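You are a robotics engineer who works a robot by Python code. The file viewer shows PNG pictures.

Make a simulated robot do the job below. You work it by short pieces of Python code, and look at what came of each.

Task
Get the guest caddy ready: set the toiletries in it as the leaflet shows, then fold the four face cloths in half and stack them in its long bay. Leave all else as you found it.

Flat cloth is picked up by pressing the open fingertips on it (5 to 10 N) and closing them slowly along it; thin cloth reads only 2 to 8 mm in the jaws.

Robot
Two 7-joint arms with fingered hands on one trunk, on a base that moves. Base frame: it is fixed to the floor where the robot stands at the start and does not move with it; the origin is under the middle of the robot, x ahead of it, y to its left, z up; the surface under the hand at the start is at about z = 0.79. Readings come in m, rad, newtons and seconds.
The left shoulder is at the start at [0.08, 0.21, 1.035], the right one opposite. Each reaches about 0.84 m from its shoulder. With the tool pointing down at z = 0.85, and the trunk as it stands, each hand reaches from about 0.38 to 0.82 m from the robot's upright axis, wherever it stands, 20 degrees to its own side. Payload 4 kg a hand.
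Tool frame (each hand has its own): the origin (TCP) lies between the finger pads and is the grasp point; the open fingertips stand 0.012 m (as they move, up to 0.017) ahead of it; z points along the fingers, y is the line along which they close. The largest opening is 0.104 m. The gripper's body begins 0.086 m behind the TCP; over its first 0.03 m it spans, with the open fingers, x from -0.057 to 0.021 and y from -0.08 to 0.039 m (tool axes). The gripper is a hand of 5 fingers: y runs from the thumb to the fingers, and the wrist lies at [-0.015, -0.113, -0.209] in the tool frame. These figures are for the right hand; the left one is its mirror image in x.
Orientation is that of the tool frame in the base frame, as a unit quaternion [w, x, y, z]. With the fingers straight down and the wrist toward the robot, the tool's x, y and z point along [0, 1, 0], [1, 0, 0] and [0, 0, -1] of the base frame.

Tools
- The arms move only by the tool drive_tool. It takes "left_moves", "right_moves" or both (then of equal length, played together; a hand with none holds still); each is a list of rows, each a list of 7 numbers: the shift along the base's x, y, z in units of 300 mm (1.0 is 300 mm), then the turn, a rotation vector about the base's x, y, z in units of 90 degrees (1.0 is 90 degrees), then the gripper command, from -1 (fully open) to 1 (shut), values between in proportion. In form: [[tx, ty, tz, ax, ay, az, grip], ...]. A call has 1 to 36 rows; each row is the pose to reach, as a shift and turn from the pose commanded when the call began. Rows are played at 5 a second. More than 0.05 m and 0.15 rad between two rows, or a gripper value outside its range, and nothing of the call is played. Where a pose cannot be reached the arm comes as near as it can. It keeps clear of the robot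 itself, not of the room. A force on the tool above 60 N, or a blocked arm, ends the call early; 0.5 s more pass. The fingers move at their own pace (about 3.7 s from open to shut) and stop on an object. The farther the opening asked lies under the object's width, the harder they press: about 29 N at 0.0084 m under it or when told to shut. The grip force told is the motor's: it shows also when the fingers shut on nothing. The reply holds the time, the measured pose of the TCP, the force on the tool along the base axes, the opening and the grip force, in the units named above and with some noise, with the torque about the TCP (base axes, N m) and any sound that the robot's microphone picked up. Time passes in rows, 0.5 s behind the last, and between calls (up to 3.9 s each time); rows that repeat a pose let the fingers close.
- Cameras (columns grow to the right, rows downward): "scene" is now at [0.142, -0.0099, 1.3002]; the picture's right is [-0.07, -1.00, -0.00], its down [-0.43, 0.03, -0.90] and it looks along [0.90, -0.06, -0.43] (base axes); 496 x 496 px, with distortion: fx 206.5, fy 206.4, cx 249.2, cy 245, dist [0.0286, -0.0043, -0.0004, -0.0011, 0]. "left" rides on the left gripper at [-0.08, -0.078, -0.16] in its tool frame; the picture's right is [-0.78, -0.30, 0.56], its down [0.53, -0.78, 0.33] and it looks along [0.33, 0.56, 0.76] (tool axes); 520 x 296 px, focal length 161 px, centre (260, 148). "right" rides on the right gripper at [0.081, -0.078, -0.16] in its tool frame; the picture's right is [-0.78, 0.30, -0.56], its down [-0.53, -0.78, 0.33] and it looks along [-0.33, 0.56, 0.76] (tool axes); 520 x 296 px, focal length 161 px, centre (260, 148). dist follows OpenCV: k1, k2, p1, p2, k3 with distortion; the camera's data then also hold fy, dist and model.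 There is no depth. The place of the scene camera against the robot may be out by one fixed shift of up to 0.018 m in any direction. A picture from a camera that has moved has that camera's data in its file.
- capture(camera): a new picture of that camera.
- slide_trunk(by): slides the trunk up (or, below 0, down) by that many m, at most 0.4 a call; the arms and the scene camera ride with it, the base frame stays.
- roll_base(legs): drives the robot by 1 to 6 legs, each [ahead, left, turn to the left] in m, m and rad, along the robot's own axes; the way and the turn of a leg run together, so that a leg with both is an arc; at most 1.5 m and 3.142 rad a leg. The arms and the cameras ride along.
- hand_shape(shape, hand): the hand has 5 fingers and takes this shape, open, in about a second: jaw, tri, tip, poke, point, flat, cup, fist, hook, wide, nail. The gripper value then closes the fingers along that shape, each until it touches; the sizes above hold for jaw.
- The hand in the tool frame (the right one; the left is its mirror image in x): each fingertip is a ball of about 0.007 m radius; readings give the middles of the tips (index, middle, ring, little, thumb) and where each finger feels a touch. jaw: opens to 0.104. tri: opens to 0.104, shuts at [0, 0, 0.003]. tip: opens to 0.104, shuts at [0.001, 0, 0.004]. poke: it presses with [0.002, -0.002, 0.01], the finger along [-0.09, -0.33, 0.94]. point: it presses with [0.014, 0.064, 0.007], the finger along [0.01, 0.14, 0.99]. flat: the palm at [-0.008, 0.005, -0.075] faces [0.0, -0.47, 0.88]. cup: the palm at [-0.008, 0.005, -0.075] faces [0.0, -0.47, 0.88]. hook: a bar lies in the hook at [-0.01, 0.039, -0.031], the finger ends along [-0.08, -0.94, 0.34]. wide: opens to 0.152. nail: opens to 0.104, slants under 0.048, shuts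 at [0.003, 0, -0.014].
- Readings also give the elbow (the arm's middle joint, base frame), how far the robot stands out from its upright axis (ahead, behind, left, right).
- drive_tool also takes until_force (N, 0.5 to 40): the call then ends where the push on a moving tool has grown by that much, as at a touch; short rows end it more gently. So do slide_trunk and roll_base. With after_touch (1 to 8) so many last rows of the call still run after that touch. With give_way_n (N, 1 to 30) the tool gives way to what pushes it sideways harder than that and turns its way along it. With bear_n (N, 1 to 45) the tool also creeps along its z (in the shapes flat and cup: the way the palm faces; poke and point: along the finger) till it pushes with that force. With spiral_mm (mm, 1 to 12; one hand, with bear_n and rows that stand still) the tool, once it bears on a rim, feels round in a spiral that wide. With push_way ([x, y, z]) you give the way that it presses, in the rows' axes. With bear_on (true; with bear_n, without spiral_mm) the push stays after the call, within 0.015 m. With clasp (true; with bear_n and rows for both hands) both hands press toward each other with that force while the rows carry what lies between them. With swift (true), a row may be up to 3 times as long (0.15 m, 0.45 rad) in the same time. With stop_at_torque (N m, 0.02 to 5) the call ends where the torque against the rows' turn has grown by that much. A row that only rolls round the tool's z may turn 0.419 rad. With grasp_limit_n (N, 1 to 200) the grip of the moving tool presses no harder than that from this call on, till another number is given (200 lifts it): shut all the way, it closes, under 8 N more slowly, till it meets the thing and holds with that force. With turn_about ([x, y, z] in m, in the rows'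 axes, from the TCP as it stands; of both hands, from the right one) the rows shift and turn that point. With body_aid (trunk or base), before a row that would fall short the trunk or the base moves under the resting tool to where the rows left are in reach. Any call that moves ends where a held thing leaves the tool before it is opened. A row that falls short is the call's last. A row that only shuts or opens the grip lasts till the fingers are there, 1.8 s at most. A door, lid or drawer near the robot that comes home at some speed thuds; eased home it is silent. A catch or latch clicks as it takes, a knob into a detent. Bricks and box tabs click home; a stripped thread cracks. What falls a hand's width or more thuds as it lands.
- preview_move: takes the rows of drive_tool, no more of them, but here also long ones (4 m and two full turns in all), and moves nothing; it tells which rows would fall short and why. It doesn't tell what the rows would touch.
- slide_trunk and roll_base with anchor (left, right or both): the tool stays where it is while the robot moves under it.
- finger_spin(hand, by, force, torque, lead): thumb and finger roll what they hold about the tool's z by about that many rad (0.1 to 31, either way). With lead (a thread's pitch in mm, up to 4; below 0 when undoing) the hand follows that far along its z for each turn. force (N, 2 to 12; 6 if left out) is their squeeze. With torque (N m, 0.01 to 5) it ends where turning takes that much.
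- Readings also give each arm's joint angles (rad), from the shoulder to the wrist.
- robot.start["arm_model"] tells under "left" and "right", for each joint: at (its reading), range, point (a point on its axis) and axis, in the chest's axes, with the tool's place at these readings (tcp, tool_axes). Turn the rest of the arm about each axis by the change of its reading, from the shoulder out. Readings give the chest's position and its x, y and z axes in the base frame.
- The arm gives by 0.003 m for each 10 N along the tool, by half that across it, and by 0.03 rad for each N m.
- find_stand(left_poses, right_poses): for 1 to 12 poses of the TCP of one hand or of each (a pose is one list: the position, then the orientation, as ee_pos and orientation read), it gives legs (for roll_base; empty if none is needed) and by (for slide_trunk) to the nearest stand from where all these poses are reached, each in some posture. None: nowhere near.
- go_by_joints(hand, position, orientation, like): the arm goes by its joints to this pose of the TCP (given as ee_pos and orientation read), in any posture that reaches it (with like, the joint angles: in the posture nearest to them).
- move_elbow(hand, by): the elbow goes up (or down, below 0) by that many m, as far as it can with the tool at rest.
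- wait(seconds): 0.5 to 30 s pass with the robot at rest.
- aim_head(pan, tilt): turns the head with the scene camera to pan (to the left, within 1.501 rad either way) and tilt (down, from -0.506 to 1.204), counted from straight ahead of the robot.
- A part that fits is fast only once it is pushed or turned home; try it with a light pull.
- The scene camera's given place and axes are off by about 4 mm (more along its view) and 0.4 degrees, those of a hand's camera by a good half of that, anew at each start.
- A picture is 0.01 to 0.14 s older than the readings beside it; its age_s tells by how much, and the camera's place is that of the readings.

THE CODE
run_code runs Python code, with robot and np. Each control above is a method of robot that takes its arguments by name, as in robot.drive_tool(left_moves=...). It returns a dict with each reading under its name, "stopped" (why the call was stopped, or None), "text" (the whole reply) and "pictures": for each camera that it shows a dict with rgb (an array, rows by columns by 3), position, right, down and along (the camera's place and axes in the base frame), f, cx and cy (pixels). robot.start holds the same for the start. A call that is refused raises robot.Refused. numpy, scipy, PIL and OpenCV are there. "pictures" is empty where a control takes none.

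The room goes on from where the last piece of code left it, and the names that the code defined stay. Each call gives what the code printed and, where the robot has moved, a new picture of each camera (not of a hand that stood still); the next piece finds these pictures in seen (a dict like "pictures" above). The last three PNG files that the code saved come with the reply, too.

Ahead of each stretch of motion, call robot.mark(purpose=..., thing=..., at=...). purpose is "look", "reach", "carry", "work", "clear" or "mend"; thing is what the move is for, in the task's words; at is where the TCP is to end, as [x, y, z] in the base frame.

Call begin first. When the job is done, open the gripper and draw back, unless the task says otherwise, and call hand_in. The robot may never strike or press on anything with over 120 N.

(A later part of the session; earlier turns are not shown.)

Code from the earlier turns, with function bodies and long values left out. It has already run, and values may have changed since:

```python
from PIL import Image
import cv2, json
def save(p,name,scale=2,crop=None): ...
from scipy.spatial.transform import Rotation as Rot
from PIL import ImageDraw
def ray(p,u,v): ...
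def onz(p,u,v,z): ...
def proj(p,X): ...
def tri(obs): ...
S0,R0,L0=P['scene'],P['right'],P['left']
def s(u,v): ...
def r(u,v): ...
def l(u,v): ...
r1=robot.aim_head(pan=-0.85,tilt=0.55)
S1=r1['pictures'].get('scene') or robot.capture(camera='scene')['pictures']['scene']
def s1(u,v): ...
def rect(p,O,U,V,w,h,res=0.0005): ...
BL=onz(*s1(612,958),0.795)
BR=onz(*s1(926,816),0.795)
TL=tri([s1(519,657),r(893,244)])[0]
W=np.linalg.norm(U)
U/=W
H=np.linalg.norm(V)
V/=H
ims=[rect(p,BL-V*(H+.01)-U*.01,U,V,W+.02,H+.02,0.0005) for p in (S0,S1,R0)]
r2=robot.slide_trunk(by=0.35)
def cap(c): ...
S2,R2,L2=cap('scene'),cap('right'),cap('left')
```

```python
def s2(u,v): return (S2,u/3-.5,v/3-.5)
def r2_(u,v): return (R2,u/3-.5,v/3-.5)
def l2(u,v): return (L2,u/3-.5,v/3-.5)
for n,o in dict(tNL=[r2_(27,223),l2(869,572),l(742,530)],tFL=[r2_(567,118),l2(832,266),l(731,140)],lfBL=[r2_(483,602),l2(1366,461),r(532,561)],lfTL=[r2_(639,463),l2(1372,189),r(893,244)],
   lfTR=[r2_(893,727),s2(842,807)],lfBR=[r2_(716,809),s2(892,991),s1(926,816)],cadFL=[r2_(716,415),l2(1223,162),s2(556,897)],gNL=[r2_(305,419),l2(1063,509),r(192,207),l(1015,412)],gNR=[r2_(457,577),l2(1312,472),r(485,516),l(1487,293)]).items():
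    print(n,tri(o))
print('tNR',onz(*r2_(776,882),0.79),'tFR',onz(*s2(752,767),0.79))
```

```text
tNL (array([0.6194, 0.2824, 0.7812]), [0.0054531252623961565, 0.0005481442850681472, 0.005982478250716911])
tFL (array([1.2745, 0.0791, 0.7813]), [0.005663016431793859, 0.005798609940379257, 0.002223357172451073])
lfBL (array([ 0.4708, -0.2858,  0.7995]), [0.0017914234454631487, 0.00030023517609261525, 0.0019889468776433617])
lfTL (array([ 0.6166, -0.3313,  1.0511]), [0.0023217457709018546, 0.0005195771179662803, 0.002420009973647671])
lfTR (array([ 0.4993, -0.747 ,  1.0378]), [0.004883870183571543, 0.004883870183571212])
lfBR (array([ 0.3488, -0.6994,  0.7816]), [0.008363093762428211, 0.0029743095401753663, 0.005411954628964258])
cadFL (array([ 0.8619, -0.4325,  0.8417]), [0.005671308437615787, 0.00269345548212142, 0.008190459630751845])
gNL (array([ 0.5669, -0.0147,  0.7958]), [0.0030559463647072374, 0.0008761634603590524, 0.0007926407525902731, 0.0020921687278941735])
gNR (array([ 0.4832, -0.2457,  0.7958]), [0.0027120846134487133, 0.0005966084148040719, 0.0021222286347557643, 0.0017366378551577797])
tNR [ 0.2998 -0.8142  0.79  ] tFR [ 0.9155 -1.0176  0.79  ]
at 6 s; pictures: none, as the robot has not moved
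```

```python
TH=np.radians(-16.5)
EA=np.array([np.cos(TH),np.sin(TH),0]);EB=np.array([-np.sin(TH),np.cos(TH),0]);EZ=np.array([0,0,1.])
RT=np.stack([EA,EB,EZ],1)
def W(a,b,z): return RT@np.array([a,b,z],float)
def T(X): return RT.T@np.array(X,float)
def topmap(p,a0,a1,b0,b1,z,res=0.001,grid=0.05,name=None):
    # up = +a, left = +b
    im=rect(p,W(a1,b1,z),-EB,-EA,b1-b0,a1-a0,res)
    im=Image.fromarray(im);d=ImageDraw.Draw(im,'RGBA')
    if grid:
        for a in np.arange(np.ceil(a0/grid)*grid,a1,grid):
            y=(a1-a)/res; d.line([(0,y),(im.width,y)],fill=(0,255,255,60)); d.text((2,y-11),'%.2f'%a,fill=(255,255,0,255))
        for b in np.arange(np.ceil(b0/grid)*grid,b1,grid):
            x=(b1-b)/res; d.line([(x,0),(x,im.height)],fill=(0,255,255,60)); d.text((x+2,2),'%.2f'%b,fill=(255,255,0,255))
    if name: im.save(name)
    return im
topmap(R2,0.45,1.3,-0.8,0.5,0.79,name='a.png');topmap(L2,0.45,1.3,-0.8,0.5,0.79,name='b.png');topmap(S2,0.45,1.3,-0.8,0.5,0.79,name='c.png')
```

```text
at 6 s; pictures: a.png, b.png, c.png
```

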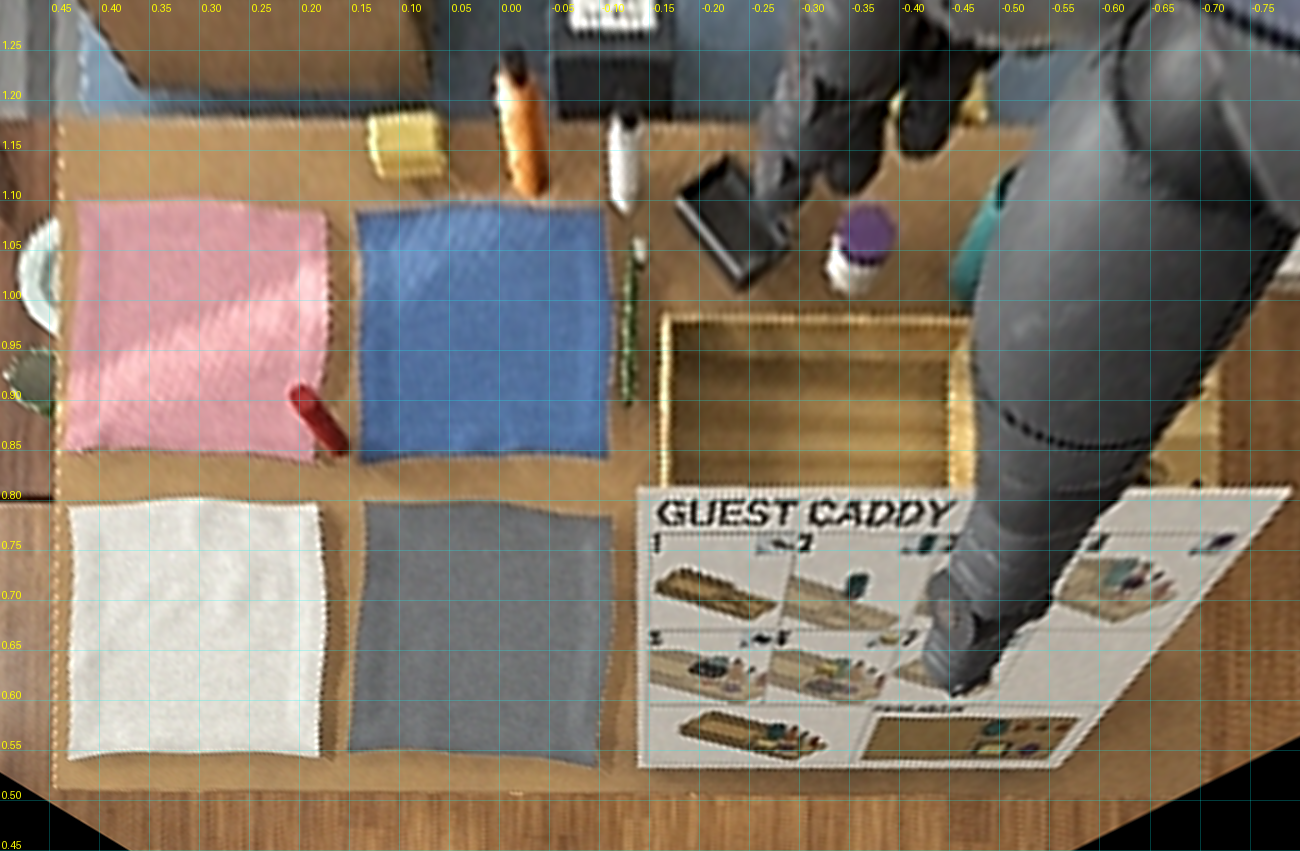

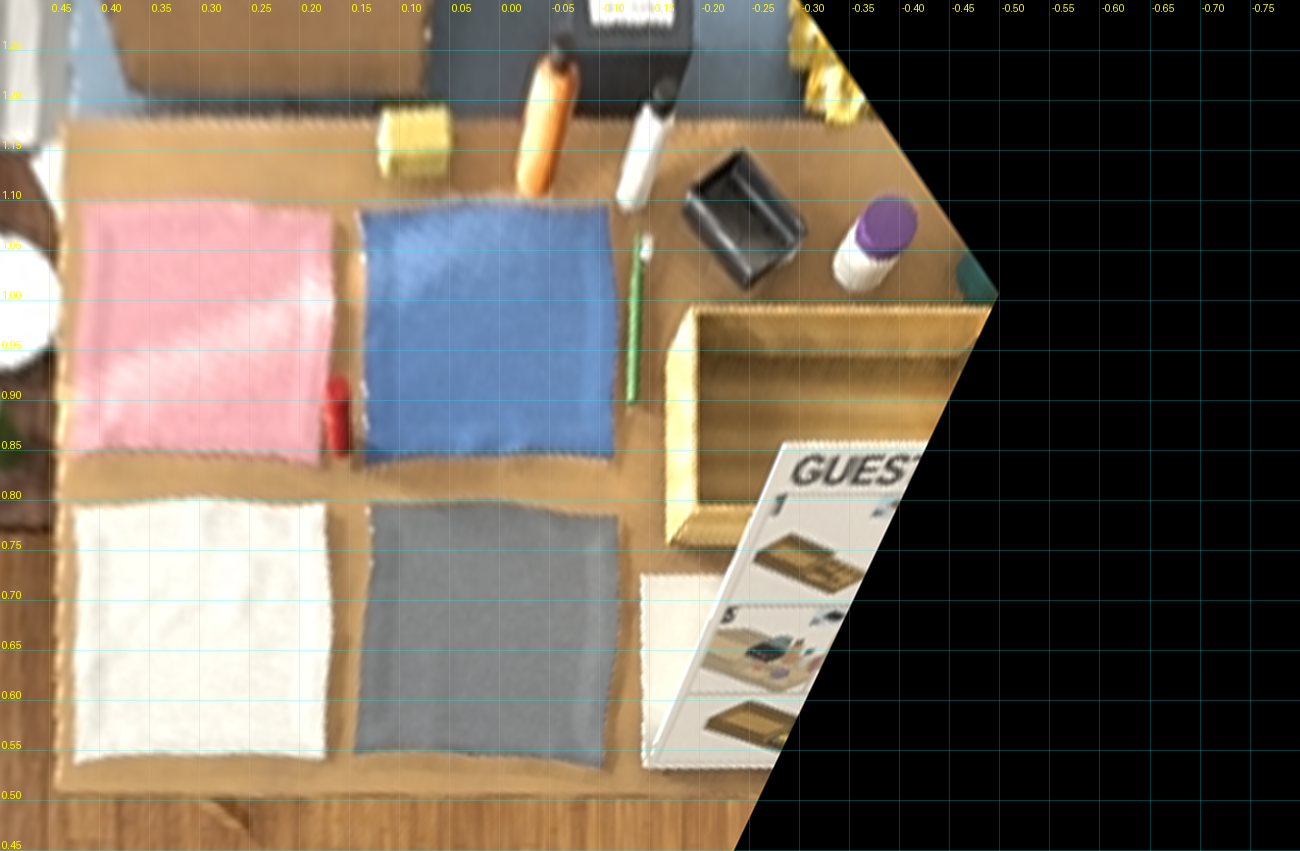

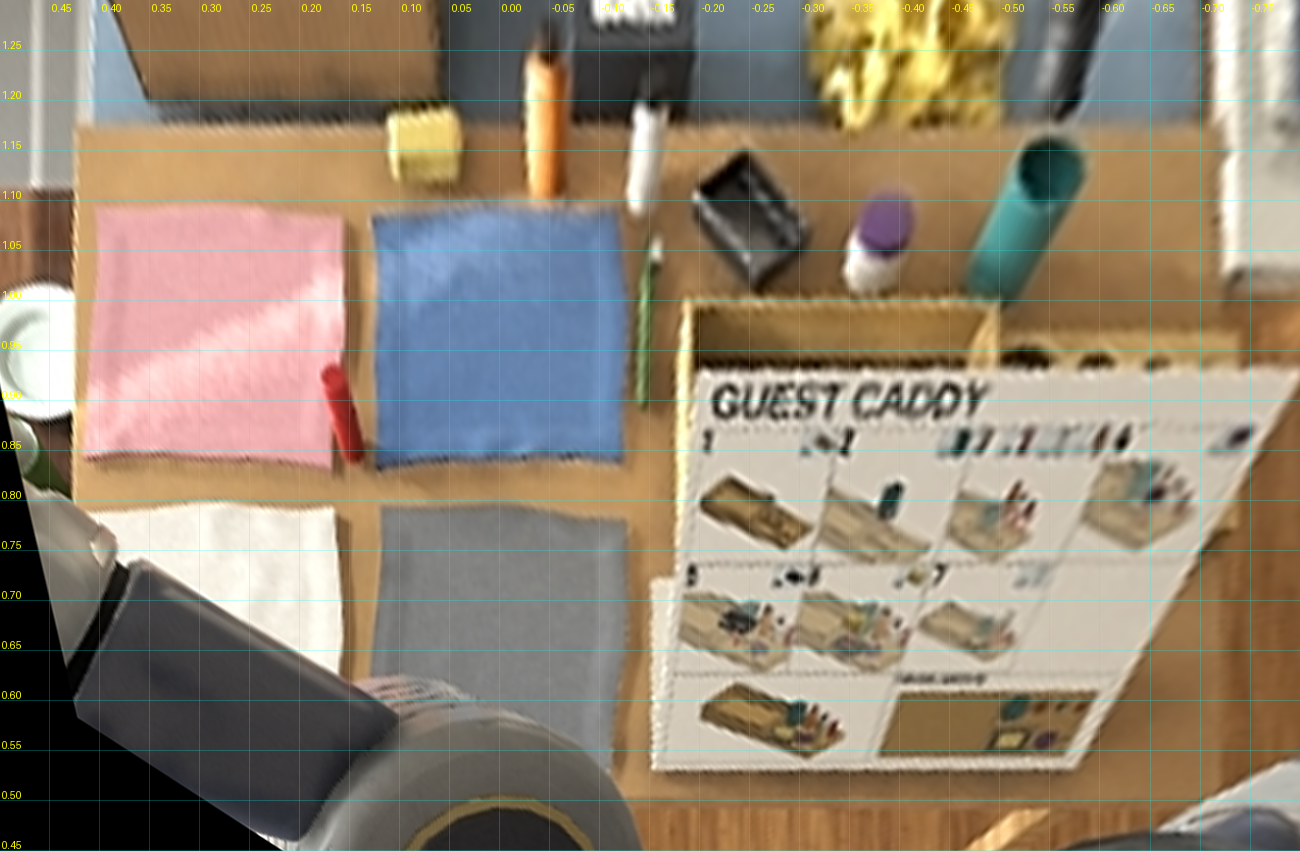

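```python
AM=robot.start['arm_model']
def fk(side,q):
    m=AM[side];R=np.eye(3);t=np.zeros(3);pts=[];axs=[]
    for i in range(7):
        p=R@np.array(m['point'][i])+t;a=R@np.array(m['axis'][i]);a/=np.linalg.norm(a)
        pts.append(p);axs.append(a)
        Ri=Rot.from_rotvec(a*(q[i]-m['at'][i])).as_matrix()
        R=Ri@R;t=Ri@(t-p)+p
    return R@np.array(m['tcp'])+t,R@np.array(m['tool_axes']).T,np.array(pts),np.array(axs)
for sd in ('left','right'):
    p,R,pts,axs=fk(sd,np.zeros(7));print(sd,p,'\n',R,'\n',pts,'\n',axs)
pv=robot.preview_move(right_moves=[[1.0,0,-0.5,0,0,0,-1]])
print(pv)
print(robot.find_stand(right_poses=[list(W(1.02,-0.49,0.86))+[0,0.707,0.707,0]]))
print([m for m in dir(robot) if not m.startswith('_')])
```

```text
left [ 0.0444  0.1954 -0.8356] 
 [[ 0.      0.8001 -0.5999]
 [ 1.     -0.001  -0.0013]
 [-0.0017 -0.5999 -0.8001]] 
 [[ 0.0775  0.2118  0.0699]
 [ 0.0777  0.2117 -0.0001]
 [ 0.0779  0.2115 -0.0901]
 [ 0.0584  0.2113 -0.3002]
 [ 0.0786  0.2111 -0.3962]
 [ 0.0791  0.2107 -0.6001]
 [ 0.0793  0.2106 -0.6702]] 
 [[-0.0022  0.0017  1.    ]
 [ 0.0001 -1.      0.0016]
 [-0.0022  0.0016  1.    ]
 [ 0.0001 -1.      0.0017]
 [-0.0022  0.0017  1.    ]
 [ 0.     -1.      0.0017]
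 [-0.0024  0.0016  1.    ]]
right [ 0.0444 -0.1946 -0.835 ] 
 [[-0.0001  0.7999 -0.6001]
 [ 1.     -0.0009 -0.0014]
 [-0.0017 -0.6001 -0.7999]] 
 [[ 0.0775 -0.2081  0.0706]
 [ 0.0777 -0.2082  0.0006]
 [ 0.0779 -0.2083 -0.0894]
 [ 0.0584 -0.2087 -0.2995]
 [ 0.0787 -0.2088 -0.3954]
 [ 0.0792 -0.2092 -0.5995]
 [ 0.0793 -0.2093 -0.6695]] 
 [[ 0.0022 -0.0017 -1.    ]
 [-0.     -1.      0.0017]
 [ 0.0022 -0.0017 -1.    ]
 [-0.0001 -1.      0.0017]
 [ 0.0022 -0.0017 -1.    ]
 [ 0.0001 -1.      0.0017]
 [ 0.0021 -0.0017 -1.    ]]
{'stopped': None, 'text': 'right hand would fall short: row 1 (row 1: joint 4 at its end (1 is at the shoulder); short by 0.005 m and 0.0 rad; no clear posture reaches the last pose from here; it does with the base 0.1 m ahead and 0.0 to the left; it does with the tool turned by [0.0, -0.262, 0.0] rad about the base axes; with body_aid the robot looks for a place from which the rows are in reach)\nright fingertips at the last pose, as now bent (base frame): [[0.836, -0.341, 1.201], [0.837, -0.358, 1.2], [0.837, -0.375, 1.204], [0.835, -0.39, 1.223], [0.719, -0.347, 1.202]]', 'right hand would fall short': 'row 1 (row 1: joint 4 at its end (1 is at the shoulder); short by 0.005 m and 0.0 rad; no clear posture reaches the last pose from here; it does with the base 0.1 m ahead and 0.0 to the left; it does with the tool turned by [0.0, -0.262, 0.0] rad about the base axes; with body_aid the robot looks for a place from which the rows are in reach)', 'right fingertips at the last pose, as now bent (base frame)': [[0.836, -0.341, 1.201], [0.837, -0.358, 1.2], [0.837, -0.375, 1.204], [0.835, -0.39, 1.223], [0.719, -0.347, 1.202]], 'pictures': {}}
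{'stopped': None, 'text': 'legs: [[0.3, -0.3, 0.0]]\nby: -0.2', 'legs': [[0.3, -0.3, 0.0]], 'by': -0.2, 'pictures': {}}
['Refused', 'start']
at 6 s; pictures: scene
```

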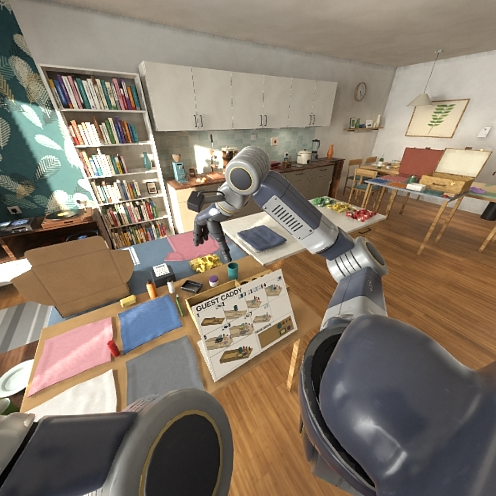

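```python
robot.mark(purpose="look",thing="table edge and guest caddy",at=[0.479,-0.348,1.35])
r3=robot.aim_head(pan=-0.2,tilt=1.1)
S3=r3['pictures']['scene']
print({k:v for k,v in S3.items() if k!='rgb'})
save(S3,'a.png',3)
print('leg R foot',T(onz(*s1(885,1087),0.0)),T(onz(*s2(868,1172),0.0)),'leg L foot',T(onz(*l(965,560),0)),T(onz(*l2(997,583),0)))
for o in ([l(1135,765),l2(1135,738)],[l(1275,720),l2(1245,704)],[r(205,700),r2_(272,700)],[r(232,860),r2_(285,810)]): print(tri(o))
```

```text
Traceback (most recent call last):
  File "code9", line 4, in <module>
    S3=r3['pictures']['scene']
       ~~~~~~~~~~~~~~^^^^^^^^^
KeyError: 'scene'
at 8 s; pictures: scene
```

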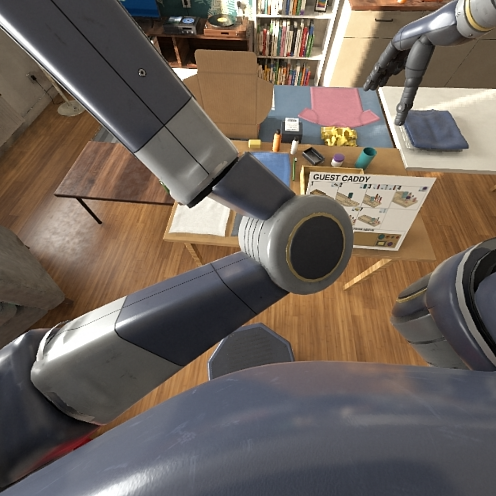

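```python
S3=cap('scene')
print({k:v for k,v in S3.items() if k!='rgb'})
print('leg R foot',T(onz(*s1(885,1087),0.0)),T(onz(*s2(868,1172),0.0)),T(onz(S3,345,289,0)),'leg L foot',T(onz(*l(965,560),0)),T(onz(*l2(997,583),0)))
for o in ([l(1135,765),l2(1135,738)],[l(1275,720),l2(1245,704)],[r(205,700),r2_(272,700)],[r(232,860),r2_(285,810)]): print(tri(o))
for z in (1.5,1.45,1.4,1.3): print(z,onz(S3,290,362,z))
print(onz(S3,260,324,0.25),onz(S3,228,330,0.25),onz(S3,290,343,0.25),onz(S3,210,352,0.25))
```

```text
{'position': array([ 0.1041, -0.0172,  1.588 ]), 'right': array([-0.1997, -0.9798, -0.0013]), 'down': array([-0.8736,  0.1787, -0.4527]), 'along': array([ 0.4438, -0.0893, -0.8917]), 'f': 206.5, 'cx': 249.2, 'cy': 245.0, 'fy': 206.4, 'dist': array([ 0.0286, -0.0043, -0.0004, -0.0011,  0.    ]), 'model': 'radial', 'age_s': 0.021}
leg R foot [ 0.58   -0.6696  0.    ] [ 0.5802 -0.6685  0.    ] [ 0.5909 -0.6868  0.    ] leg L foot [0.5877 0.3865 0.    ] [0.574  0.3918 0.    ]
(array([0.2347, 0.1147, 0.0339]), [0.00042514928433367384, 0.00042514928433365156])
(array([ 0.2053, -0.1319, -0.2295]), [0.0016020305191996127, 0.0016020305191996483])
(array([ 0.274 , -0.0992,  0.2747]), [0.011467945713819918, 0.011467945713819896])
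(array([ 0.037 , -0.1991, -0.1929]), [0.0033758126939130483, 0.0033758126939130383])
1.5 [ 0.0975 -0.0311  1.5   ]
1.45 [ 0.0937 -0.039   1.45  ]
1.4 [ 0.0899 -0.0469  1.4   ]
1.3 [ 0.0824 -0.0627  1.3   ]
[ 0.23   -0.1082  0.25  ] [0.2359 0.087  0.25  ] [ 0.0948 -0.2564  0.25  ] [0.1422 0.2051 0.25  ]
at 8 s; pictures: none, as the robot has not moved
```

```python
from scipy.optimize import least_squares
ZERO={sd:fk(sd,np.zeros(7)) for sd in ('left','right')}
LIM=np.array(AM['right']['range'])
def rodr(a,t):
    K=np.array([[0,-a[2],a[1]],[a[2],0,-a[0]],[-a[1],a[0],0]]);return np.eye(3)+np.sin(t)*K+(1-np.cos(t))*K@K
def fk2(side,q):
    p0,R0_,P_,A_=ZERO[side];R=np.eye(3);t=np.zeros(3);pts=np.zeros((7,3));axs=np.zeros((7,3))
    for i in range(7):
        p=R@P_[i]+t;a=R@A_[i];pts[i]=p;axs[i]=a
        Ri=rodr(a,q[i]);R=Ri@R;t=Ri@(t-p)+p
    return R@p0+t,R@R0_,pts,axs
RDOWN=np.array([[0,1,0],[1,0,0],[0,0,-1.]])
def ori(yaw=0,pitch=0,roll=0):
    # table-frame orientation; yaw about up (deg, + = fingers side to the left), pitch + = fingers point forward, roll + = fingers point to the left
    return Rot.from_euler('ZYX',[yaw,-pitch,roll],degrees=True).as_matrix()@RDOWN
def swivel(side,pts):
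    s_,e,w=pts[1],pts[3],pts[5];n=(w-s_)/np.linalg.norm(w-s_)
    d=-EZ+n*n[2];d/=np.linalg.norm(d);o=np.cross(d,n)*(1 if side=='right' else -1)
    v=e-s_;return np.degrees(np.arctan2(v@o,v@d))
def ik(side,p,R,sw,q0=None):
    # chest frame
    if q0 is None: q0=np.array([0.6,1.1,-0.9,1.2,1.2,-1.2,0.3])
    def f(q):
        pp,RR,pts,_=fk2(side,q)
        return np.r_[(pp-p)*10,Rot.from_matrix(RR@R.T).as_rotvec()*2,np.radians(swivel(side,pts)-sw)*0.3]
    s_=least_squares(f,np.clip(q0,LIM[:,0]+.031,LIM[:,1]-.031),bounds=(LIM[:,0]+.03,LIM[:,1]-.03),max_nfev=60)
    return s_.x,np.linalg.norm(s_.fun[:6]),abs(s_.fun[6])/0.3
def spheres(side,q):
    p,R,pts,axs=fk2(side,q);m=1 if side=='right' else -1;S=[]
    def seg(a,b,r,n,tag):
        for t in np.linspace(0,1,n): S.append((a+(b-a)*t,r,tag))
    seg(pts[1],pts[3],0.055,6,'upper');seg(pts[3]-axs[3]*.025,pts[3]+axs[3]*.025,0.058,2,'elbow');seg(pts[3],pts[5],0.048,9,'fore')
    seg(pts[5]-axs[5]*.025,pts[5]+axs[5]*.025,0.045,3,'wrist')
    tl=lambda x,y,z:p+R@np.array([m*x,y,z])
    seg(pts[5],tl(-0.015,-0.04,-0.112),0.042,4,'neck');seg(tl(-0.015,-0.03,-0.10),tl(-0.015,0.035,-0.06),0.04,3,'palm')
    seg(tl(0,-0.045,-0.07),tl(0,-0.06,-0.02),0.018,3,'thumb')
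    S.append((tl(0.083,-0.083,-0.168),0.032,'cam'));S.append((tl(0.04,-0.085,-0.17),0.02,'cam'))
    return S
LF=dict(a0=0.53,z0=0.79,a1=0.688,z1=1.06,b0=-0.56,b1=-0.13)
def dleaf(X):
    A=np.array([LF['a0'],LF['z0']]);B=np.array([LF['a1'],LF['z1']]);x=np.array([X[0],X[2]])
    t=np.clip((x-A)@(B-A)/((B-A)@(B-A)),0,1);d=np.linalg.norm(x-A-t*(B-A))
    db=max(LF['b0']-X[1],X[1]-LF['b1'],0);return np.hypot(d,db)
def clear(side,q,stand):
    Rz=Rot.from_euler('z',stand[3] if len(stand)>3 else 0,degrees=True).as_matrix()
    return min((dleaf(Rz@c+np.array(stand[:3]))-r_,tag) for c,r_,tag in spheres(side,q))
def scan(side,p,R,stand,sws=(0,20,40,60,80,100,120),name=''):
    Rz=Rot.from_euler('z',stand[3] if len(stand)>3 else 0,degrees=True).as_matrix()
    out=[];q=None
    for sw in sws:
        qq,e,es=ik(side,Rz.T@(np.array(p)-np.array(stand[:3])),Rz.T@R,sw,q)
        if e<0.01 and es<0.1:
            q=qq;c,tag=clear(side,q,stand);out.append('%d:%+.0f%s(q4=%.1f,q6=%.1f)'%(sw,c*1000,tag[0],q[3],q[5]))
        else: out.append('%d:--'%sw)
    print(name,side,' '.join(out))
print(swivel('right',fk2('right',r2['right_joint angles'])[2]),swivel('left',fk2('left',r2['left_joint angles'])[2]))
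for st in [(0.35,-0.33,1.22),(0.35,-0.33,1.30)]:
    print(st)
    scan('right',(1.02,-0.49,0.86),ori(20),st,name='tumb pick')
    scan('right',(0.905,-0.5,0.87),ori(20),st,name='tumb place')
    scan('right',(0.905,-0.5,0.87),ori(60),st,name='tumb place')
    scan('right',(1.035,-0.355,0.815),ori(30),st,name='jar pick')
    scan('right',(0.80,-0.64,0.83),ori(45),st,name='jar place')
    scan('right',(1.07,-0.24,0.80),ori(45),st,name='dish pick')
    scan('right',(0.80,-0.54,0.82),ori(90),st,name='dish place')
    scan('left',(1.12,-0.03,0.86),ori(0),st,name='or pick')
    scan('left',(0.91,-0.57,0.87),ori(-45),st,name='or place')
    scan('left',(0.91,-0.67,0.87),ori(-45),st,name='red place')
    scan('left',(0.90,-0.21,0.82),ori(-20),st,name='cloth')
    scan('right',(0.90,-0.41,0.82),ori(20),st,name='cloth')
```

```text
61.10638062934788 -63.50153575952611
(0.35, -0.33, 1.22)
tumb pick right 0:-41f(q4=1.0,q6=-1.1) 20:-35e(q4=1.0,q6=-1.1) 40:+9e(q4=1.0,q6=-1.0) 60:+40f(q4=1.0,q6=-0.9) 80:+65f(q4=1.0,q6=-0.7) 100:+86f(q4=1.0,q6=-0.6) 120:+105f(q4=1.0,q6=-0.4)
tumb place right 0:-38f(q4=1.5,q6=-1.4) 20:-21f(q4=1.5,q6=-1.3) 40:+2f(q4=1.5,q6=-1.2) 60:+20f(q4=1.5,q6=-1.0) 80:+35f(q4=1.5,q6=-0.8) 100:+48f(q4=1.5,q6=-0.6) 120:+50w(q4=1.5,q6=-0.4)
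tumb place right 0:-34f(q4=1.3,q6=-1.6) 20:+7e(q4=1.3,q6=-1.5) 40:+46f(q4=1.3,q6=-1.3) 60:+68f(q4=1.3,q6=-1.1) 80:+74c(q4=1.3,q6=-0.9) 100:+74c(q4=1.3,q6=-0.7) 120:+74c(q4=1.3,q6=-0.5)
jar pick right 0:-48e(q4=0.6,q6=-0.9) 20:-52e(q4=0.6,q6=-0.9) 40:-51e(q4=0.6,q6=-0.8) 60:-52e(q4=0.6,q6=-0.7) 80:-27e(q4=0.6,q6=-0.6) 100:+7e(q4=0.6,q6=-0.5) 120:+40e(q4=0.6,q6=-0.4)
jar place right 0:+32e(q4=1.5,q6=-1.7) 20:+52c(q4=1.5,q6=-1.5) 40:+52c(q4=1.5,q6=-1.3) 60:+52c(q4=1.5,q6=-1.1) 80:+52c(q4=1.5,q6=-0.8) 100:+52c(q4=1.5,q6=-0.6) 120:+52c(q4=1.5,q6=-0.4)
dish pick right 0:-- 20:-- 40:-- 60:-- 80:-- 100:-- 120:--
dish place right 0:-10f(q4=1.3,q6=-1.9) 20:+37f(q4=1.3,q6=-1.8) 40:+56c(q4=1.3,q6=-1.6) 60:+56c(q4=1.3,q6=-1.4) 80:+56c(q4=1.3,q6=-1.1) 100:+56c(q4=1.3,q6=-0.9) 120:+56c(q4=1.3,q6=-0.8)
or pick left 0:-- 20:-- 40:-- 60:-- 80:-- 100:-- 120:--
or place left 0:-36f(q4=0.6,q6=-1.0) 20:-45f(q4=0.6,q6=-0.9) 40:-33f(q4=0.6,q6=-0.9) 60:-32e(q4=0.6,q6=-0.8) 80:-9e(q4=0.6,q6=-0.8) 100:+26e(q4=0.6,q6=-0.7) 120:+61e(q4=0.6,q6=-0.6)
red place left 0:-- 20:-- 40:-- 60:-- 80:-- 100:-- 120:--
cloth left 0:-37f(q4=1.5,q6=-1.2) 20:-19f(q4=1.5,q6=-1.1) 40:+6f(q4=1.5,q6=-1.1) 60:+18f(q4=1.5,q6=-0.9) 80:+26f(q4=1.5,q6=-0.8) 100:+32f(q4=1.5,q6=-0.6) 120:+38f(q4=1.5,q6=-0.5)
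cloth right 0:-38f(q4=1.4,q6=-1.2) 20:-45f(q4=1.4,q6=-1.1) 40:-28f(q4=1.4,q6=-1.1) 60:-17f(q4=1.4,q6=-1.0) 80:-8f(q4=1.4,q6=-0.8) 100:+14f(q4=1.4,q6=-0.7) 120:+35f(q4=1.4,q6=-0.5)
(0.35, -0.33, 1.3)
tumb pick right 0:-39f(q4=0.8,q6=-0.9) 20:-27f(q4=0.8,q6=-0.9) 40:+6f(q4=0.8,q6=-0.8) 60:+39f(q4=0.8,q6=-0.7) 80:+68f(q4=0.8,q6=-0.6) 100:+91f(q4=0.8,q6=-0.5) 120:+111f(q4=0.8,q6=-0.3)
tumb place right 0:-40f(q4=1.4,q6=-1.1) 20:-31f(q4=1.4,q6=-1.1) 40:-6f(q4=1.4,q6=-1.0) 60:+19f(q4=1.4,q6=-0.8) 80:+36f(q4=1.4,q6=-0.7) 100:+51f(q4=1.4,q6=-0.5) 120:+50w(q4=1.4,q6=-0.4)
tumb place right 0:-30f(q4=1.1,q6=-1.4) 20:+7f(q4=1.1,q6=-1.3) 40:+37f(q4=1.1,q6=-1.1) 60:+64f(q4=1.1,q6=-1.0) 80:+74c(q4=1.1,q6=-0.8) 100:+74c(q4=1.1,q6=-0.6) 120:+74c(q4=1.1,q6=-0.5)
jar pick right 0:+10f(q4=0.1,q6=-0.6) 20:+10e(q4=0.1,q6=-0.5) 40:+8e(q4=0.1,q6=-0.5) 60:+10e(q4=0.1,q6=-0.5) 80:+17e(q4=0.1,q6=-0.5) 100:+28e(q4=0.1,q6=-0.5) 120:+42e(q4=0.1,q6=-0.5)
jar place right 0:+52c(q4=1.3,q6=-1.5) 20:+52c(q4=1.3,q6=-1.3) 40:+52c(q4=1.3,q6=-1.1) 60:+52c(q4=1.3,q6=-0.9) 80:+52c(q4=1.3,q6=-0.7) 100:+52c(q4=1.3,q6=-0.5) 120:+52c(q4=1.3,q6=-0.3)
dish pick right 0:-- 20:-- 40:-- 60:-- 80:-- 100:-- 120:--
dish place right 0:+0f(q4=1.1,q6=-1.7) 20:+33f(q4=1.1,q6=-1.6) 40:+56c(q4=1.1,q6=-1.4) 60:+56c(q4=1.1,q6=-1.2) 80:+56c(q4=1.1,q6=-1.1) 100:+56c(q4=1.1,q6=-0.9) 120:+56c(q4=1.1,q6=-0.8)
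or pick left 0:-- 20:-- 40:-- 60:-- 80:-- 100:-- 120:--
or place left 0:+9f(q4=0.2,q6=-0.7) 20:+14f(q4=0.2,q6=-0.7) 40:+22f(q4=0.2,q6=-0.6) 60:+34f(q4=0.2,q6=-0.6) 80:+44e(q4=0.2,q6=-0.6) 100:+57f(q4=0.2,q6=-0.5) 120:+63f(q4=0.2,q6=-0.5)
red place left 0:-- 20:-- 40:-- 60:-- 80:-- 100:-- 120:--
cloth left 0:-35f(q4=1.3,q6=-1.0) 20:-25f(q4=1.3,q6=-0.9) 40:-10f(q4=1.3,q6=-0.8) 60:+5f(q4=1.3,q6=-0.7) 80:+19f(q4=1.3,q6=-0.6) 100:+31f(q4=1.3,q6=-0.5) 120:+39f(q4=1.3,q6=-0.4)
cloth right 0:-37f(q4=1.2,q6=-0.9) 20:-43f(q4=1.2,q6=-0.9) 40:-47f(q4=1.2,q6=-0.8) 60:-37f(q4=1.2,q6=-0.8) 80:-9f(q4=1.2,q6=-0.7) 100:+21f(q4=1.2,q6=-0.5) 120:+41f(q4=1.2,q6=-0.4)
at 8 s; pictures: none, as the robot has not moved
```

```python
def scan(side,p,R,stand,sws=(20,40,60,80,100,120),name=''):
    Rz=Rot.from_euler('z',stand[3] if len(stand)>3 else 0,degrees=True).as_matrix()
    out=[];q=None
    for sw in sws:
        qq,e,es=ik(side,Rz.T@(np.array(p)-np.array(stand[:3])),Rz.T@R,sw,q)
        if e<0.01 and es<0.1:
            q=qq;c,tag=clear(side,q,stand);out.append('%d:%+.0f%s'%(sw,c*1000,tag[0]))
        else: out.append('%d:--'%sw)
    print('%-12s'%name,side[0],' '.join(out),'' if q is None else 'q4=%.2f'%q[3])
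for st in [(0.395,-0.38,1.22),(0.395,-0.38,1.30),(0.395,-0.38,1.36)]:
    print(st)
    scan('right',(1.02,-0.49,0.86),ori(30),st,name='tumb pick')
    scan('right',(0.905,-0.5,0.87),ori(50),st,name='tumb place')
    scan('right',(1.035,-0.355,0.815),ori(30),st,name='jar pick')
    scan('right',(0.80,-0.64,0.83),ori(45),st,name='jar place')
    scan('left',(1.07,-0.24,0.80),ori(-45),st,name='dish pick')
    scan('right',(1.07,-0.24,0.80),ori(45),st,name='dish pick')
    scan('right',(0.80,-0.54,0.82),ori(90),st,name='dish place')
    scan('left',(1.12,-0.03,0.86),ori(0),st,name='or pick')
    scan('left',(1.10,-0.125,0.84),ori(0),st,name='wh pick')
    scan('left',(0.855,0.16,0.85),ori(30),st,name='red pick')
    scan('left',(1.14,0.095,0.805),ori(0,15),st,name='soap pick')
    scan('left',(0.91,-0.57,0.88),ori(-60),st,name='or place')
    scan('left',(0.91,-0.67,0.87),ori(-60),st,name='red place')
for st in [(0.395,-0.31,1.30),(0.395,-0.31,1.38),(0.395,-0.31,1.44)]:
    print(st)
    for pt in (0,-15,-25):
        scan('left',(0.90,-0.21,0.82),ori(-20,pt),st,name='cloth%d'%pt)
        scan('right',(0.90,-0.41,0.82),ori(20,pt),st,name='cloth%d'%pt)
```

```text
(0.395, -0.38, 1.22)
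tumb pick    r 20:-2e 40:+55e 60:+90f 80:+112f 100:+130f 120:+143f q4=1.15
tumb place   r 20:+34e 40:+61f 60:+70c 80:+70c 100:+70c 120:+70c q4=1.57
jar pick     r 20:-42e 40:-22e 60:+7e 80:+32e 100:+61e 120:+87u q4=0.81
jar place    r 20:+52c 40:+52c 60:+52c 80:+52c 100:+52c 120:+52c q4=1.78
dish pick    l 20:-29e 40:-28e 60:-10e 80:+13e 100:+38e 120:+61e q4=0.53
dish pick    r 20:-- 40:-- 60:-- 80:-- 100:-- 120:-- 
dish place   r 20:+56c 40:+56c 60:+56c 80:+56c 100:+56c 120:+56c q4=1.56
or pick      l 20:-11e 40:+13e 60:+40e 80:+66e 100:+89u 120:+103u q4=0.46
wh pick      l 20:-34e 40:-6e 60:+27e 80:+57e 100:+84u 120:+104u q4=0.74
red pick     l 20:+61e 40:+135e 60:+185f 80:+186w 100:+187w 120:+188w q4=1.42
soap pick    l 20:-- 40:-- 60:-- 80:-- 100:-- 120:-- 
or place     l 20:-56e 40:-35e 60:-22e 80:+19e 100:+68e 120:+77c q4=0.99
red place    l 20:-40u 40:-46e 60:-28e 80:+2e 100:+33e 120:+62e q4=0.45
(0.395, -0.38, 1.3)
tumb pick    r 20:+5e 40:+48f 60:+83f 80:+110f 100:+132f 120:+147f q4=0.97
tumb place   r 20:+23f 40:+53f 60:+70c 80:+70c 100:+70c 120:+70c q4=1.41
jar pick     r 20:-31e 40:-33e 60:-9e 80:+24e 100:+57e 120:+86e q4=0.51
jar place    r 20:+52c 40:+52c 60:+52c 80:+52c 100:+52c 120:+52c q4=1.58
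dish pick    l 20:-- 40:-- 60:-- 80:-- 100:-- 120:-- 
dish pick    r 20:-- 40:-- 60:-- 80:-- 100:-- 120:-- 
dish place   r 20:+52f 40:+56c 60:+56c 80:+56c 100:+56c 120:+56c q4=1.36
or pick      l 20:-- 40:-- 60:-- 80:-- 100:-- 120:-- 
wh pick      l 20:-26e 40:-12e 60:+18e 80:+49e 100:+79e 120:+105e q4=0.46
red pick     l 20:+87e 40:+149e 60:+180f 80:+186w 100:+187w 120:+190w q4=1.25
soap pick    l 20:-- 40:-- 60:-- 80:-- 100:-- 120:-- 
or place     l 20:-30e 40:-30e 60:-4e 80:+43e 100:+77c 120:+77c q4=0.81
red place    l 20:-- 40:-- 60:-- 80:-- 100:-- 120:-- 
(0.395, -0.38, 1.36)
tumb pick    r 20:+18f 40:+52f 60:+84f 80:+110f 100:+131f 120:+146f q4=0.76
tumb place   r 20:+21f 40:+52f 60:+70c 80:+70c 100:+70c 120:+70c q4=1.24
jar pick     r 20:-- 40:-- 60:-- 80:-- 100:-- 120:-- 
jar place    r 20:+52c 40:+52c 60:+52c 80:+52c 100:+52c 120:+52c q4=1.39
dish pick    l 20:-- 40:-- 60:-- 80:-- 100:-- 120:-- 
dish pick    r 20:-- 40:-- 60:-- 80:-- 100:-- 120:-- 
dish place   r 20:+50f 40:+56c 60:+56c 80:+56c 100:+56c 120:+56c q4=1.16
or pick      l 20:-- 40:-- 60:-- 80:-- 100:-- 120:-- 
wh pick      l 20:-- 40:-- 60:-- 80:-- 100:-- 120:-- 
red pick     l 20:+108e 40:+152f 60:+176f 80:+186w 100:+187w 120:+191w q4=1.06
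soap pick    l 20:-- 40:-- 60:-- 80:-- 100:-- 120:-- 
or place     l 20:+19f 40:+25e 60:+41e 80:+71e 100:+77c 120:+77c q4=0.60
red place    l 20:-- 40:-- 60:-- 80:-- 100:-- 120:-- 
(0.395, -0.31, 1.3)
cloth0       l 20:-16f 40:+4f 60:+20f 80:+32f 100:+43f 120:+52f q4=1.43
cloth0       r 20:-45f 40:-44f 60:-31f 80:-1f 100:+30f 120:+49f q4=1.43
cloth-15     l 20:-16f 40:+13f 60:+39f 80:+64f 100:+82f 120:+97f q4=1.26
cloth-15     r 20:-40f 40:-33f 60:-6f 80:+34f 100:+71f 120:+95f q4=1.26
cloth-25     l 20:-17f 40:+17f 60:+49f 80:+79f 100:+102f 120:+121f q4=1.09
cloth-25     r 20:-42f 40:-32f 60:+6f 80:+50f 100:+89f 120:+118f q4=1.09
(0.395, -0.31, 1.38)
cloth0       l 20:-29f 40:-9f 60:+11f 80:+29f 100:+40f 120:+50f q4=1.15
cloth0       r 20:-37f 40:-33f 60:-20f 80:+9f 100:+33f 120:+49f q4=1.15
cloth-15     l 20:-15f 40:+10f 60:+38f 80:+64f 100:+82f 120:+97f q4=0.99
cloth-15     r 20:-24f 40:-11f 60:+16f 80:+50f 100:+78f 120:+97f q4=0.99
cloth-25     l 20:-1f 40:+24f 60:+53f 80:+82f 100:+103f 120:+121f q4=0.80
cloth-25     r 20:-6f 40:+10f 60:+37f 80:+71f 100:+100f 120:+120f q4=0.81
(0.395, -0.31, 1.44)
cloth0       l 20:-26f 40:-9f 60:+10f 80:+27f 100:+38f 120:+47f q4=0.87
cloth0       r 20:-28f 40:-17f 60:-1f 80:+17f 100:+36f 120:+46f q4=0.87
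cloth-15     l 20:+11f 40:+26f 60:+46f 80:+66f 100:+81f 120:+95f q4=0.71
cloth-15     r 20:+11f 40:+24f 60:+41f 80:+62f 100:+81f 120:+94f q4=0.71
cloth-25     l 20:+41f 40:+53f 60:+70f 80:+87f 100:+102f 120:+116f q4=0.47
cloth-25     r 20:+41f 40:+52f 60:+68f 80:+87f 100:+102f 120:+116f q4=0.47
at 8 s; pictures: none, as the robot has not moved
```

```python
def quat(R):
    x,y,z,w=Rot.from_matrix(R).as_quat();return [float(w),float(x),float(y),float(z)]
def qmat(q): return Rot.from_quat([q[1],q[2],q[3],q[0]]).as_matrix()
ST={'r':r3}
LOG=[]
def upd(r_):
    if 'left_ee_pos' in r_ or 'right_ee_pos' in r_:
        d=dict(ST['r']);d.update({k:v for k,v in r_.items() if k!='pictures'});ST['r']=d;LOG.append(d)
    return r_
def chest():
    r_=ST['r'];return np.array(r_['chest position']),np.array(r_['chest axes']).T
def stand():
    c,Rc=chest();Rt=RT.T@Rc
    return tuple(T(c))+(np.degrees(np.arctan2(Rt[1,0],Rt[0,0])),)
def pose(side):
    r_=ST['r'];return T(r_[side+'_ee_pos']),RT.T@qmat(r_[side+'_orientation'])
def ypr(R):
    y,p,r_=Rot.from_matrix(R@RDOWN.T).as_euler('ZYX',degrees=True);return np.array([y,-p,r_])
def status(sides=('left','right')):
    r_=ST['r'];st=stand()
    print('t',r_['clock'],'stand',np.round(st,3),'stopped',r_.get('stopped'))
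    for sd in sides:
        p,R=pose(sd);q=np.array(r_[sd+'_joint angles']);c,tag=clear(sd,q,st)
        print(' ',sd,p,'ypr',np.round(ypr(R),1),'w',r_[sd+'_width'],'ff',r_[sd+'_finger_force'],'F',np.round(T(r_[sd+'_contact_force']),1),'sw %.0f'%swivel(sd,fk2(sd,q)[2]),'clr %.3f %s'%(c,tag),'q',np.round(q,2))
    extra={k:v for k,v in r_.items() if 'touch' in k or 'sound' in k or 'short' in k}
    if extra: print('  ',extra)
q,e,es=ik('left',np.array([0.50,0.30,-0.08]),ori(-15),95)
print(q,e,es)
c,Rc=chest()
pL=c+Rc@np.array([0.50,0.30,-0.08])
robot.mark(purpose="reach",thing="bottles (left arm ready, elbow clear of the leaflet)",at=[float(v) for v in pL])
rr=upd(robot.go_by_joints(hand='left',position=[float(v) for v in pL],orientation=quat(Rc@ori(-15)),like=[float(v) for v in q]))
status()
```

```text
[ 1.2928  1.8702 -1.351   1.6971  1.7632 -1.1119  0.2246] 1.737060938155626e-11 4.40950907057754e-11
Traceback (most recent call last):
  File "code13", line 33, in <module>
    rr=upd(robot.go_by_joints(hand='left',position=[float(v) for v in pL],orientation=quat(Rc@ori(-15)),like=[float(v) for v in q]))
           ~~~~~~~~~~~~~~~~~~^^^^^^^^^^^^^^^^^^^^^^^^^^^^^^^^^^^^^^^^^^^^^^^^^^^^^^^^^^^^^^^^^^^^^^^^^^^^^^^^^^^^^^^^^^^^^^^^^^^^^^
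Refused: it found no way there; nothing moved
at 8 s; pictures: scene
```

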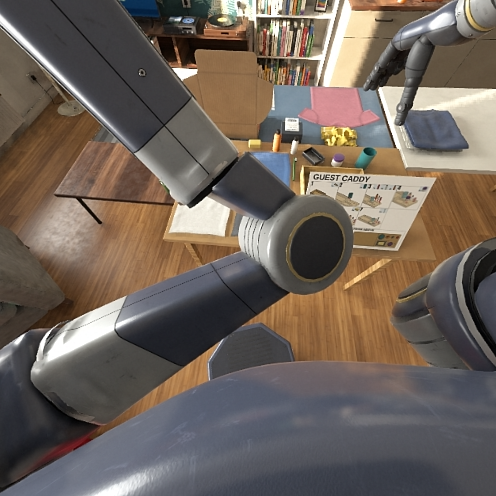

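```python
def jpath(side,q0,q1,n=21):
    ps=np.array([fk2(side,q0+(q1-q0)*t)[0] for t in np.linspace(0,1,n)])
    d=ps[-1]-ps[0];t=np.clip((ps-ps[0])@d/(d@d+1e-12),0,1);dev=np.linalg.norm(ps-ps[0]-t[:,None]*d,axis=1).max()
    return dev,min(ps[0,2],ps[-1,2])-ps[:,2].min(),ps
q0=np.array(ST['r']['left_joint angles'])
for p in ([0.5,0.3,-0.08],[0.6,0.3,-0.08],[0.65,0.3,-0.08],[0.62,0.3,-0.15]):
  for yw in (-15,0,15):
    for sw in (60,95):
        q,e,es=ik('left',np.array(p),ori(yw),sw);d=jpath('left',q0,q)
        print(p,yw,sw,np.round(q,2),round(e,3),np.round(d[:2],3),d[2][10])
```

```text
[0.5, 0.3, -0.08] -15 60 [ 1.11  1.45 -0.96  1.7   1.35 -1.57  0.22] 0.0 [0.279 0.   ] [0.5486 0.1903 0.2456]
[0.5, 0.3, -0.08] -15 95 [ 1.29  1.87 -1.35  1.7   1.76 -1.11  0.22] 0.0 [0.377 0.   ] [0.4854 0.1188 0.3662]
[0.5, 0.3, -0.08] 0 60 [ 1.06  1.45 -0.95  1.76  1.18 -1.66  0.52] 0.0 [0.273 0.   ] [0.5388 0.1952 0.2412]
[0.5, 0.3, -0.08] 0 95 [ 1.26  1.87 -1.33  1.76  1.56 -1.2   0.61] 0.0 [0.377 0.   ] [0.4744 0.1316 0.3687]
[0.5, 0.3, -0.08] 15 60 [ 0.98  1.44 -0.94  1.8   1.02 -1.8   0.79] 0.0 [0.258 0.   ] [0.5319 0.1918 0.2293]
[0.5, 0.3, -0.08] 15 95 [ 1.19  1.87 -1.31  1.8   1.41 -1.36  0.95] 0.0 [0.367 0.   ] [0.4703 0.1343 0.3603]
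[0.6, 0.3, -0.08] -15 60 [ 0.86  1.51 -0.99  1.29  1.27 -1.47  0.07] 0.0 [0.27 0.  ] [0.5906 0.1362 0.2319]
[0.6, 0.3, -0.08] -15 95 [ 0.98  1.85 -1.47  1.29  1.76 -1.11  0.09] 0.0 [0.353 0.   ] [0.5392 0.0508 0.331 ]
[0.6, 0.3, -0.08] 0 60 [ 0.83  1.5  -0.98  1.36  1.08 -1.53  0.38] 0.0 [0.266 0.   ] [0.5814 0.1458 0.2317]
[0.6, 0.3, -0.08] 0 95 [ 0.96  1.85 -1.45  1.36  1.54 -1.16  0.48] 0.0 [0.355 0.   ] [0.5288 0.0655 0.3396]
[0.6, 0.3, -0.08] 15 60 [ 0.77  1.49 -0.98  1.39  0.91 -1.64  0.65] 0.0 [0.256 0.   ] [0.574  0.1471 0.2238]
[0.6, 0.3, -0.08] 15 95 [ 0.9   1.86 -1.44  1.39  1.37 -1.29  0.81] 0.0 [0.348 0.   ] [0.5233 0.071  0.3356]
[0.65, 0.3, -0.08] -15 60 [ 0.72  1.56 -0.99  1.03  1.25 -1.41 -0.03] 0.0 [0.268 0.   ] [0.6113 0.1008 0.222 ]
[0.65, 0.3, -0.08] -15 95 [ 0.81  1.84 -1.52  1.03  1.78 -1.11 -0.01] 0.0 [0.341 0.   ] [0.5656 0.0101 0.3015]
[0.65, 0.3, -0.08] 0 60 [ 0.7   1.54 -0.99  1.12  1.06 -1.45  0.29] 0.0 [0.265 0.   ] [0.6028 0.1133 0.2248]
[0.65, 0.3, -0.08] 0 95 [ 0.8   1.84 -1.5   1.12  1.56 -1.15  0.37] 0.0 [0.345 0.   ] [0.5561 0.0261 0.315 ]
[0.65, 0.3, -0.08] 15 60 [ 0.65  1.53 -0.99  1.15  0.89 -1.55  0.57] 0.0 [0.257 0.   ] [0.5956 0.1168 0.2195]
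[0.65, 0.3, -0.08] 15 95 [ 0.75  1.84 -1.5   1.15  1.38 -1.25  0.71] 0.0 [0.339 0.   ] [0.5503 0.0331 0.3142]
[0.62, 0.3, -0.15] -15 60 [ 0.84  1.38 -1.07  1.27  1.19 -1.33  0.03] 0.0 [0.264 0.   ] [0.6099 0.1301 0.2114]
[0.62, 0.3, -0.15] -15 95 [ 0.93  1.73 -1.57  1.27  1.66 -0.98  0.09] 0.0 [0.344 0.   ] [0.559  0.0322 0.3104]
[0.62, 0.3, -0.15] 0 60 [ 0.82  1.36 -1.07  1.34  0.99 -1.39  0.36] 0.0 [0.261 0.   ] [0.6002 0.1408 0.2131]
[0.62, 0.3, -0.15] 0 95 [ 0.91  1.73 -1.56  1.34  1.43 -1.04  0.51] 0.0 [0.345 0.   ] [0.5482 0.0476 0.3209]
[0.62, 0.3, -0.15] 15 60 [ 0.77  1.36 -1.07  1.37  0.82 -1.5   0.66] 0.0 [0.252 0.   ] [0.5923 0.1428 0.2066]
[0.62, 0.3, -0.15] 15 95 [ 0.86  1.73 -1.55  1.37  1.25 -1.17  0.86] 0.0 [0.338 0.   ] [0.5421 0.0535 0.3176]
at 8 s; pictures: none, as the robot has not moved
```

```python
res=[]
for p in ([0.5,0.3,-0.25],[0.55,0.35,-0.25],[0.55,0.35,-0.3],[0.45,0.4,-0.28],[0.6,0.33,-0.25]):
  for yw,pt in ((0,0),(20,0),(0,25)):
    for sw in (20,40,60,80):
        q,e,es=ik('left',np.array(p),ori(yw,pt),sw);d=jpath('left',q0,q)
        if e<0.01: res.append((round(d[0],3),p,yw,pt,sw,np.round(q,2)))
for x in sorted(res,key=lambda x:x[0])[:30]: print(x)
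```

```text
(np.float64(0.17), [0.6, 0.33, -0.25], 20, 0, 20, array([ 0.55,  0.81, -0.49,  1.45,  0.18, -1.54,  0.33]))
(np.float64(0.172), [0.5, 0.3, -0.25], 20, 0, 20, array([ 0.72,  0.59, -0.66,  1.89,  0.16, -1.74,  0.39]))
(np.float64(0.176), [0.55, 0.35, -0.25], 20, 0, 20, array([ 0.7 ,  0.71, -0.55,  1.64,  0.23, -1.61,  0.29]))
(np.float64(0.18), [0.6, 0.33, -0.25], 0, 0, 20, array([ 0.62,  0.83, -0.48,  1.41,  0.44, -1.49, -0.04]))
(np.float64(0.184), [0.5, 0.3, -0.25], 0, 0, 20, array([ 0.82,  0.61, -0.64,  1.85,  0.44, -1.66,  0.04]))
(np.float64(0.185), [0.55, 0.35, -0.25], 0, 0, 20, array([ 0.78,  0.74, -0.53,  1.59,  0.49, -1.56, -0.08]))
(np.float64(0.19), [0.55, 0.35, -0.3], 20, 0, 20, array([ 0.75,  0.61, -0.62,  1.6 ,  0.19, -1.47,  0.29]))
(np.float64(0.197), [0.55, 0.35, -0.3], 0, 0, 20, array([ 0.82,  0.64, -0.6 ,  1.55,  0.47, -1.43, -0.11]))
(np.float64(0.213), [0.5, 0.3, -0.25], 20, 0, 40, array([ 1.01,  0.81, -1.08,  1.89,  0.4 , -1.66,  0.66]))
(np.float64(0.215), [0.6, 0.33, -0.25], 20, 0, 40, array([ 0.77,  0.95, -0.9 ,  1.45,  0.43, -1.47,  0.55]))
(np.float64(0.216), [0.45, 0.4, -0.28], 20, 0, 20, array([ 1.18,  0.5 , -0.77,  1.9 ,  0.35, -1.59,  0.12]))
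(np.float64(0.218), [0.45, 0.4, -0.28], 0, 0, 20, array([ 1.22,  0.55, -0.7 ,  1.82,  0.62, -1.59, -0.26]))
(np.float64(0.221), [0.6, 0.33, -0.25], 0, 25, 20, array([ 0.91,  0.53, -0.71,  1.67,  0.48, -0.98, -0.1 ]))
(np.float64(0.223), [0.55, 0.35, -0.25], 20, 0, 40, array([ 0.96,  0.89, -0.97,  1.64,  0.47, -1.53,  0.53]))
(np.float64(0.226), [0.6, 0.33, -0.25], 0, 0, 40, array([ 0.84,  0.97, -0.89,  1.41,  0.68, -1.37,  0.15]))
(np.float64(0.228), [0.5, 0.3, -0.25], 0, 0, 40, array([ 1.11,  0.82, -1.06,  1.85,  0.66, -1.52,  0.28]))
(np.float64(0.232), [0.55, 0.35, -0.3], 20, 0, 40, array([ 1.01,  0.8 , -1.06,  1.6 ,  0.41, -1.4 ,  0.53]))
(np.float64(0.234), [0.55, 0.35, -0.25], 0, 0, 40, array([ 1.03,  0.91, -0.95,  1.59,  0.72, -1.42,  0.13]))
(np.float64(0.235), [0.55, 0.35, -0.25], 0, 25, 20, array([ 1.17,  0.45, -0.84,  1.81,  0.57, -1.03, -0.18]))
(np.float64(0.241), [0.55, 0.35, -0.3], 0, 0, 40, array([ 1.07,  0.82, -1.04,  1.55,  0.67, -1.3 ,  0.1 ]))
(np.float64(0.249), [0.5, 0.3, -0.25], 20, 0, 60, array([ 1.13,  1.07, -1.36,  1.89,  0.61, -1.52,  0.91]))
(np.float64(0.249), [0.6, 0.33, -0.25], 20, 0, 60, array([ 0.9 ,  1.16, -1.23,  1.45,  0.66, -1.35,  0.75]))
(np.float64(0.254), [0.55, 0.35, -0.3], 0, 25, 20, array([ 1.29,  0.38, -0.99,  1.74,  0.58, -0.88, -0.26]))
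(np.float64(0.258), [0.55, 0.35, -0.25], 20, 0, 60, array([ 1.09,  1.12, -1.28,  1.64,  0.68, -1.39,  0.74]))
(np.float64(0.258), [0.55, 0.35, -0.3], 20, 0, 60, array([ 1.12,  1.03, -1.37,  1.6 ,  0.6 , -1.28,  0.75]))
(np.float64(0.261), [0.6, 0.33, -0.25], 0, 0, 60, array([ 0.97,  1.17, -1.22,  1.41,  0.91, -1.21,  0.31]))
(np.float64(0.264), [0.45, 0.4, -0.28], 20, 0, 40, array([ 1.45,  0.74, -1.19,  1.9 ,  0.54, -1.47,  0.37]))
(np.float64(0.265), [0.5, 0.3, -0.25], 0, 25, 20, array([ 1.5 ,  0.34, -1.24,  2.06,  0.45, -1.06, -0.06]))
(np.float64(0.266), [0.5, 0.3, -0.25], 0, 0, 60, array([ 1.23,  1.08, -1.35,  1.85,  0.84, -1.33,  0.48]))
(np.float64(0.268), [0.55, 0.35, -0.3], 0, 0, 60, array([ 1.18,  1.04, -1.35,  1.55,  0.86, -1.13,  0.28]))
at 8 s; pictures: none, as the robot has not moved
```

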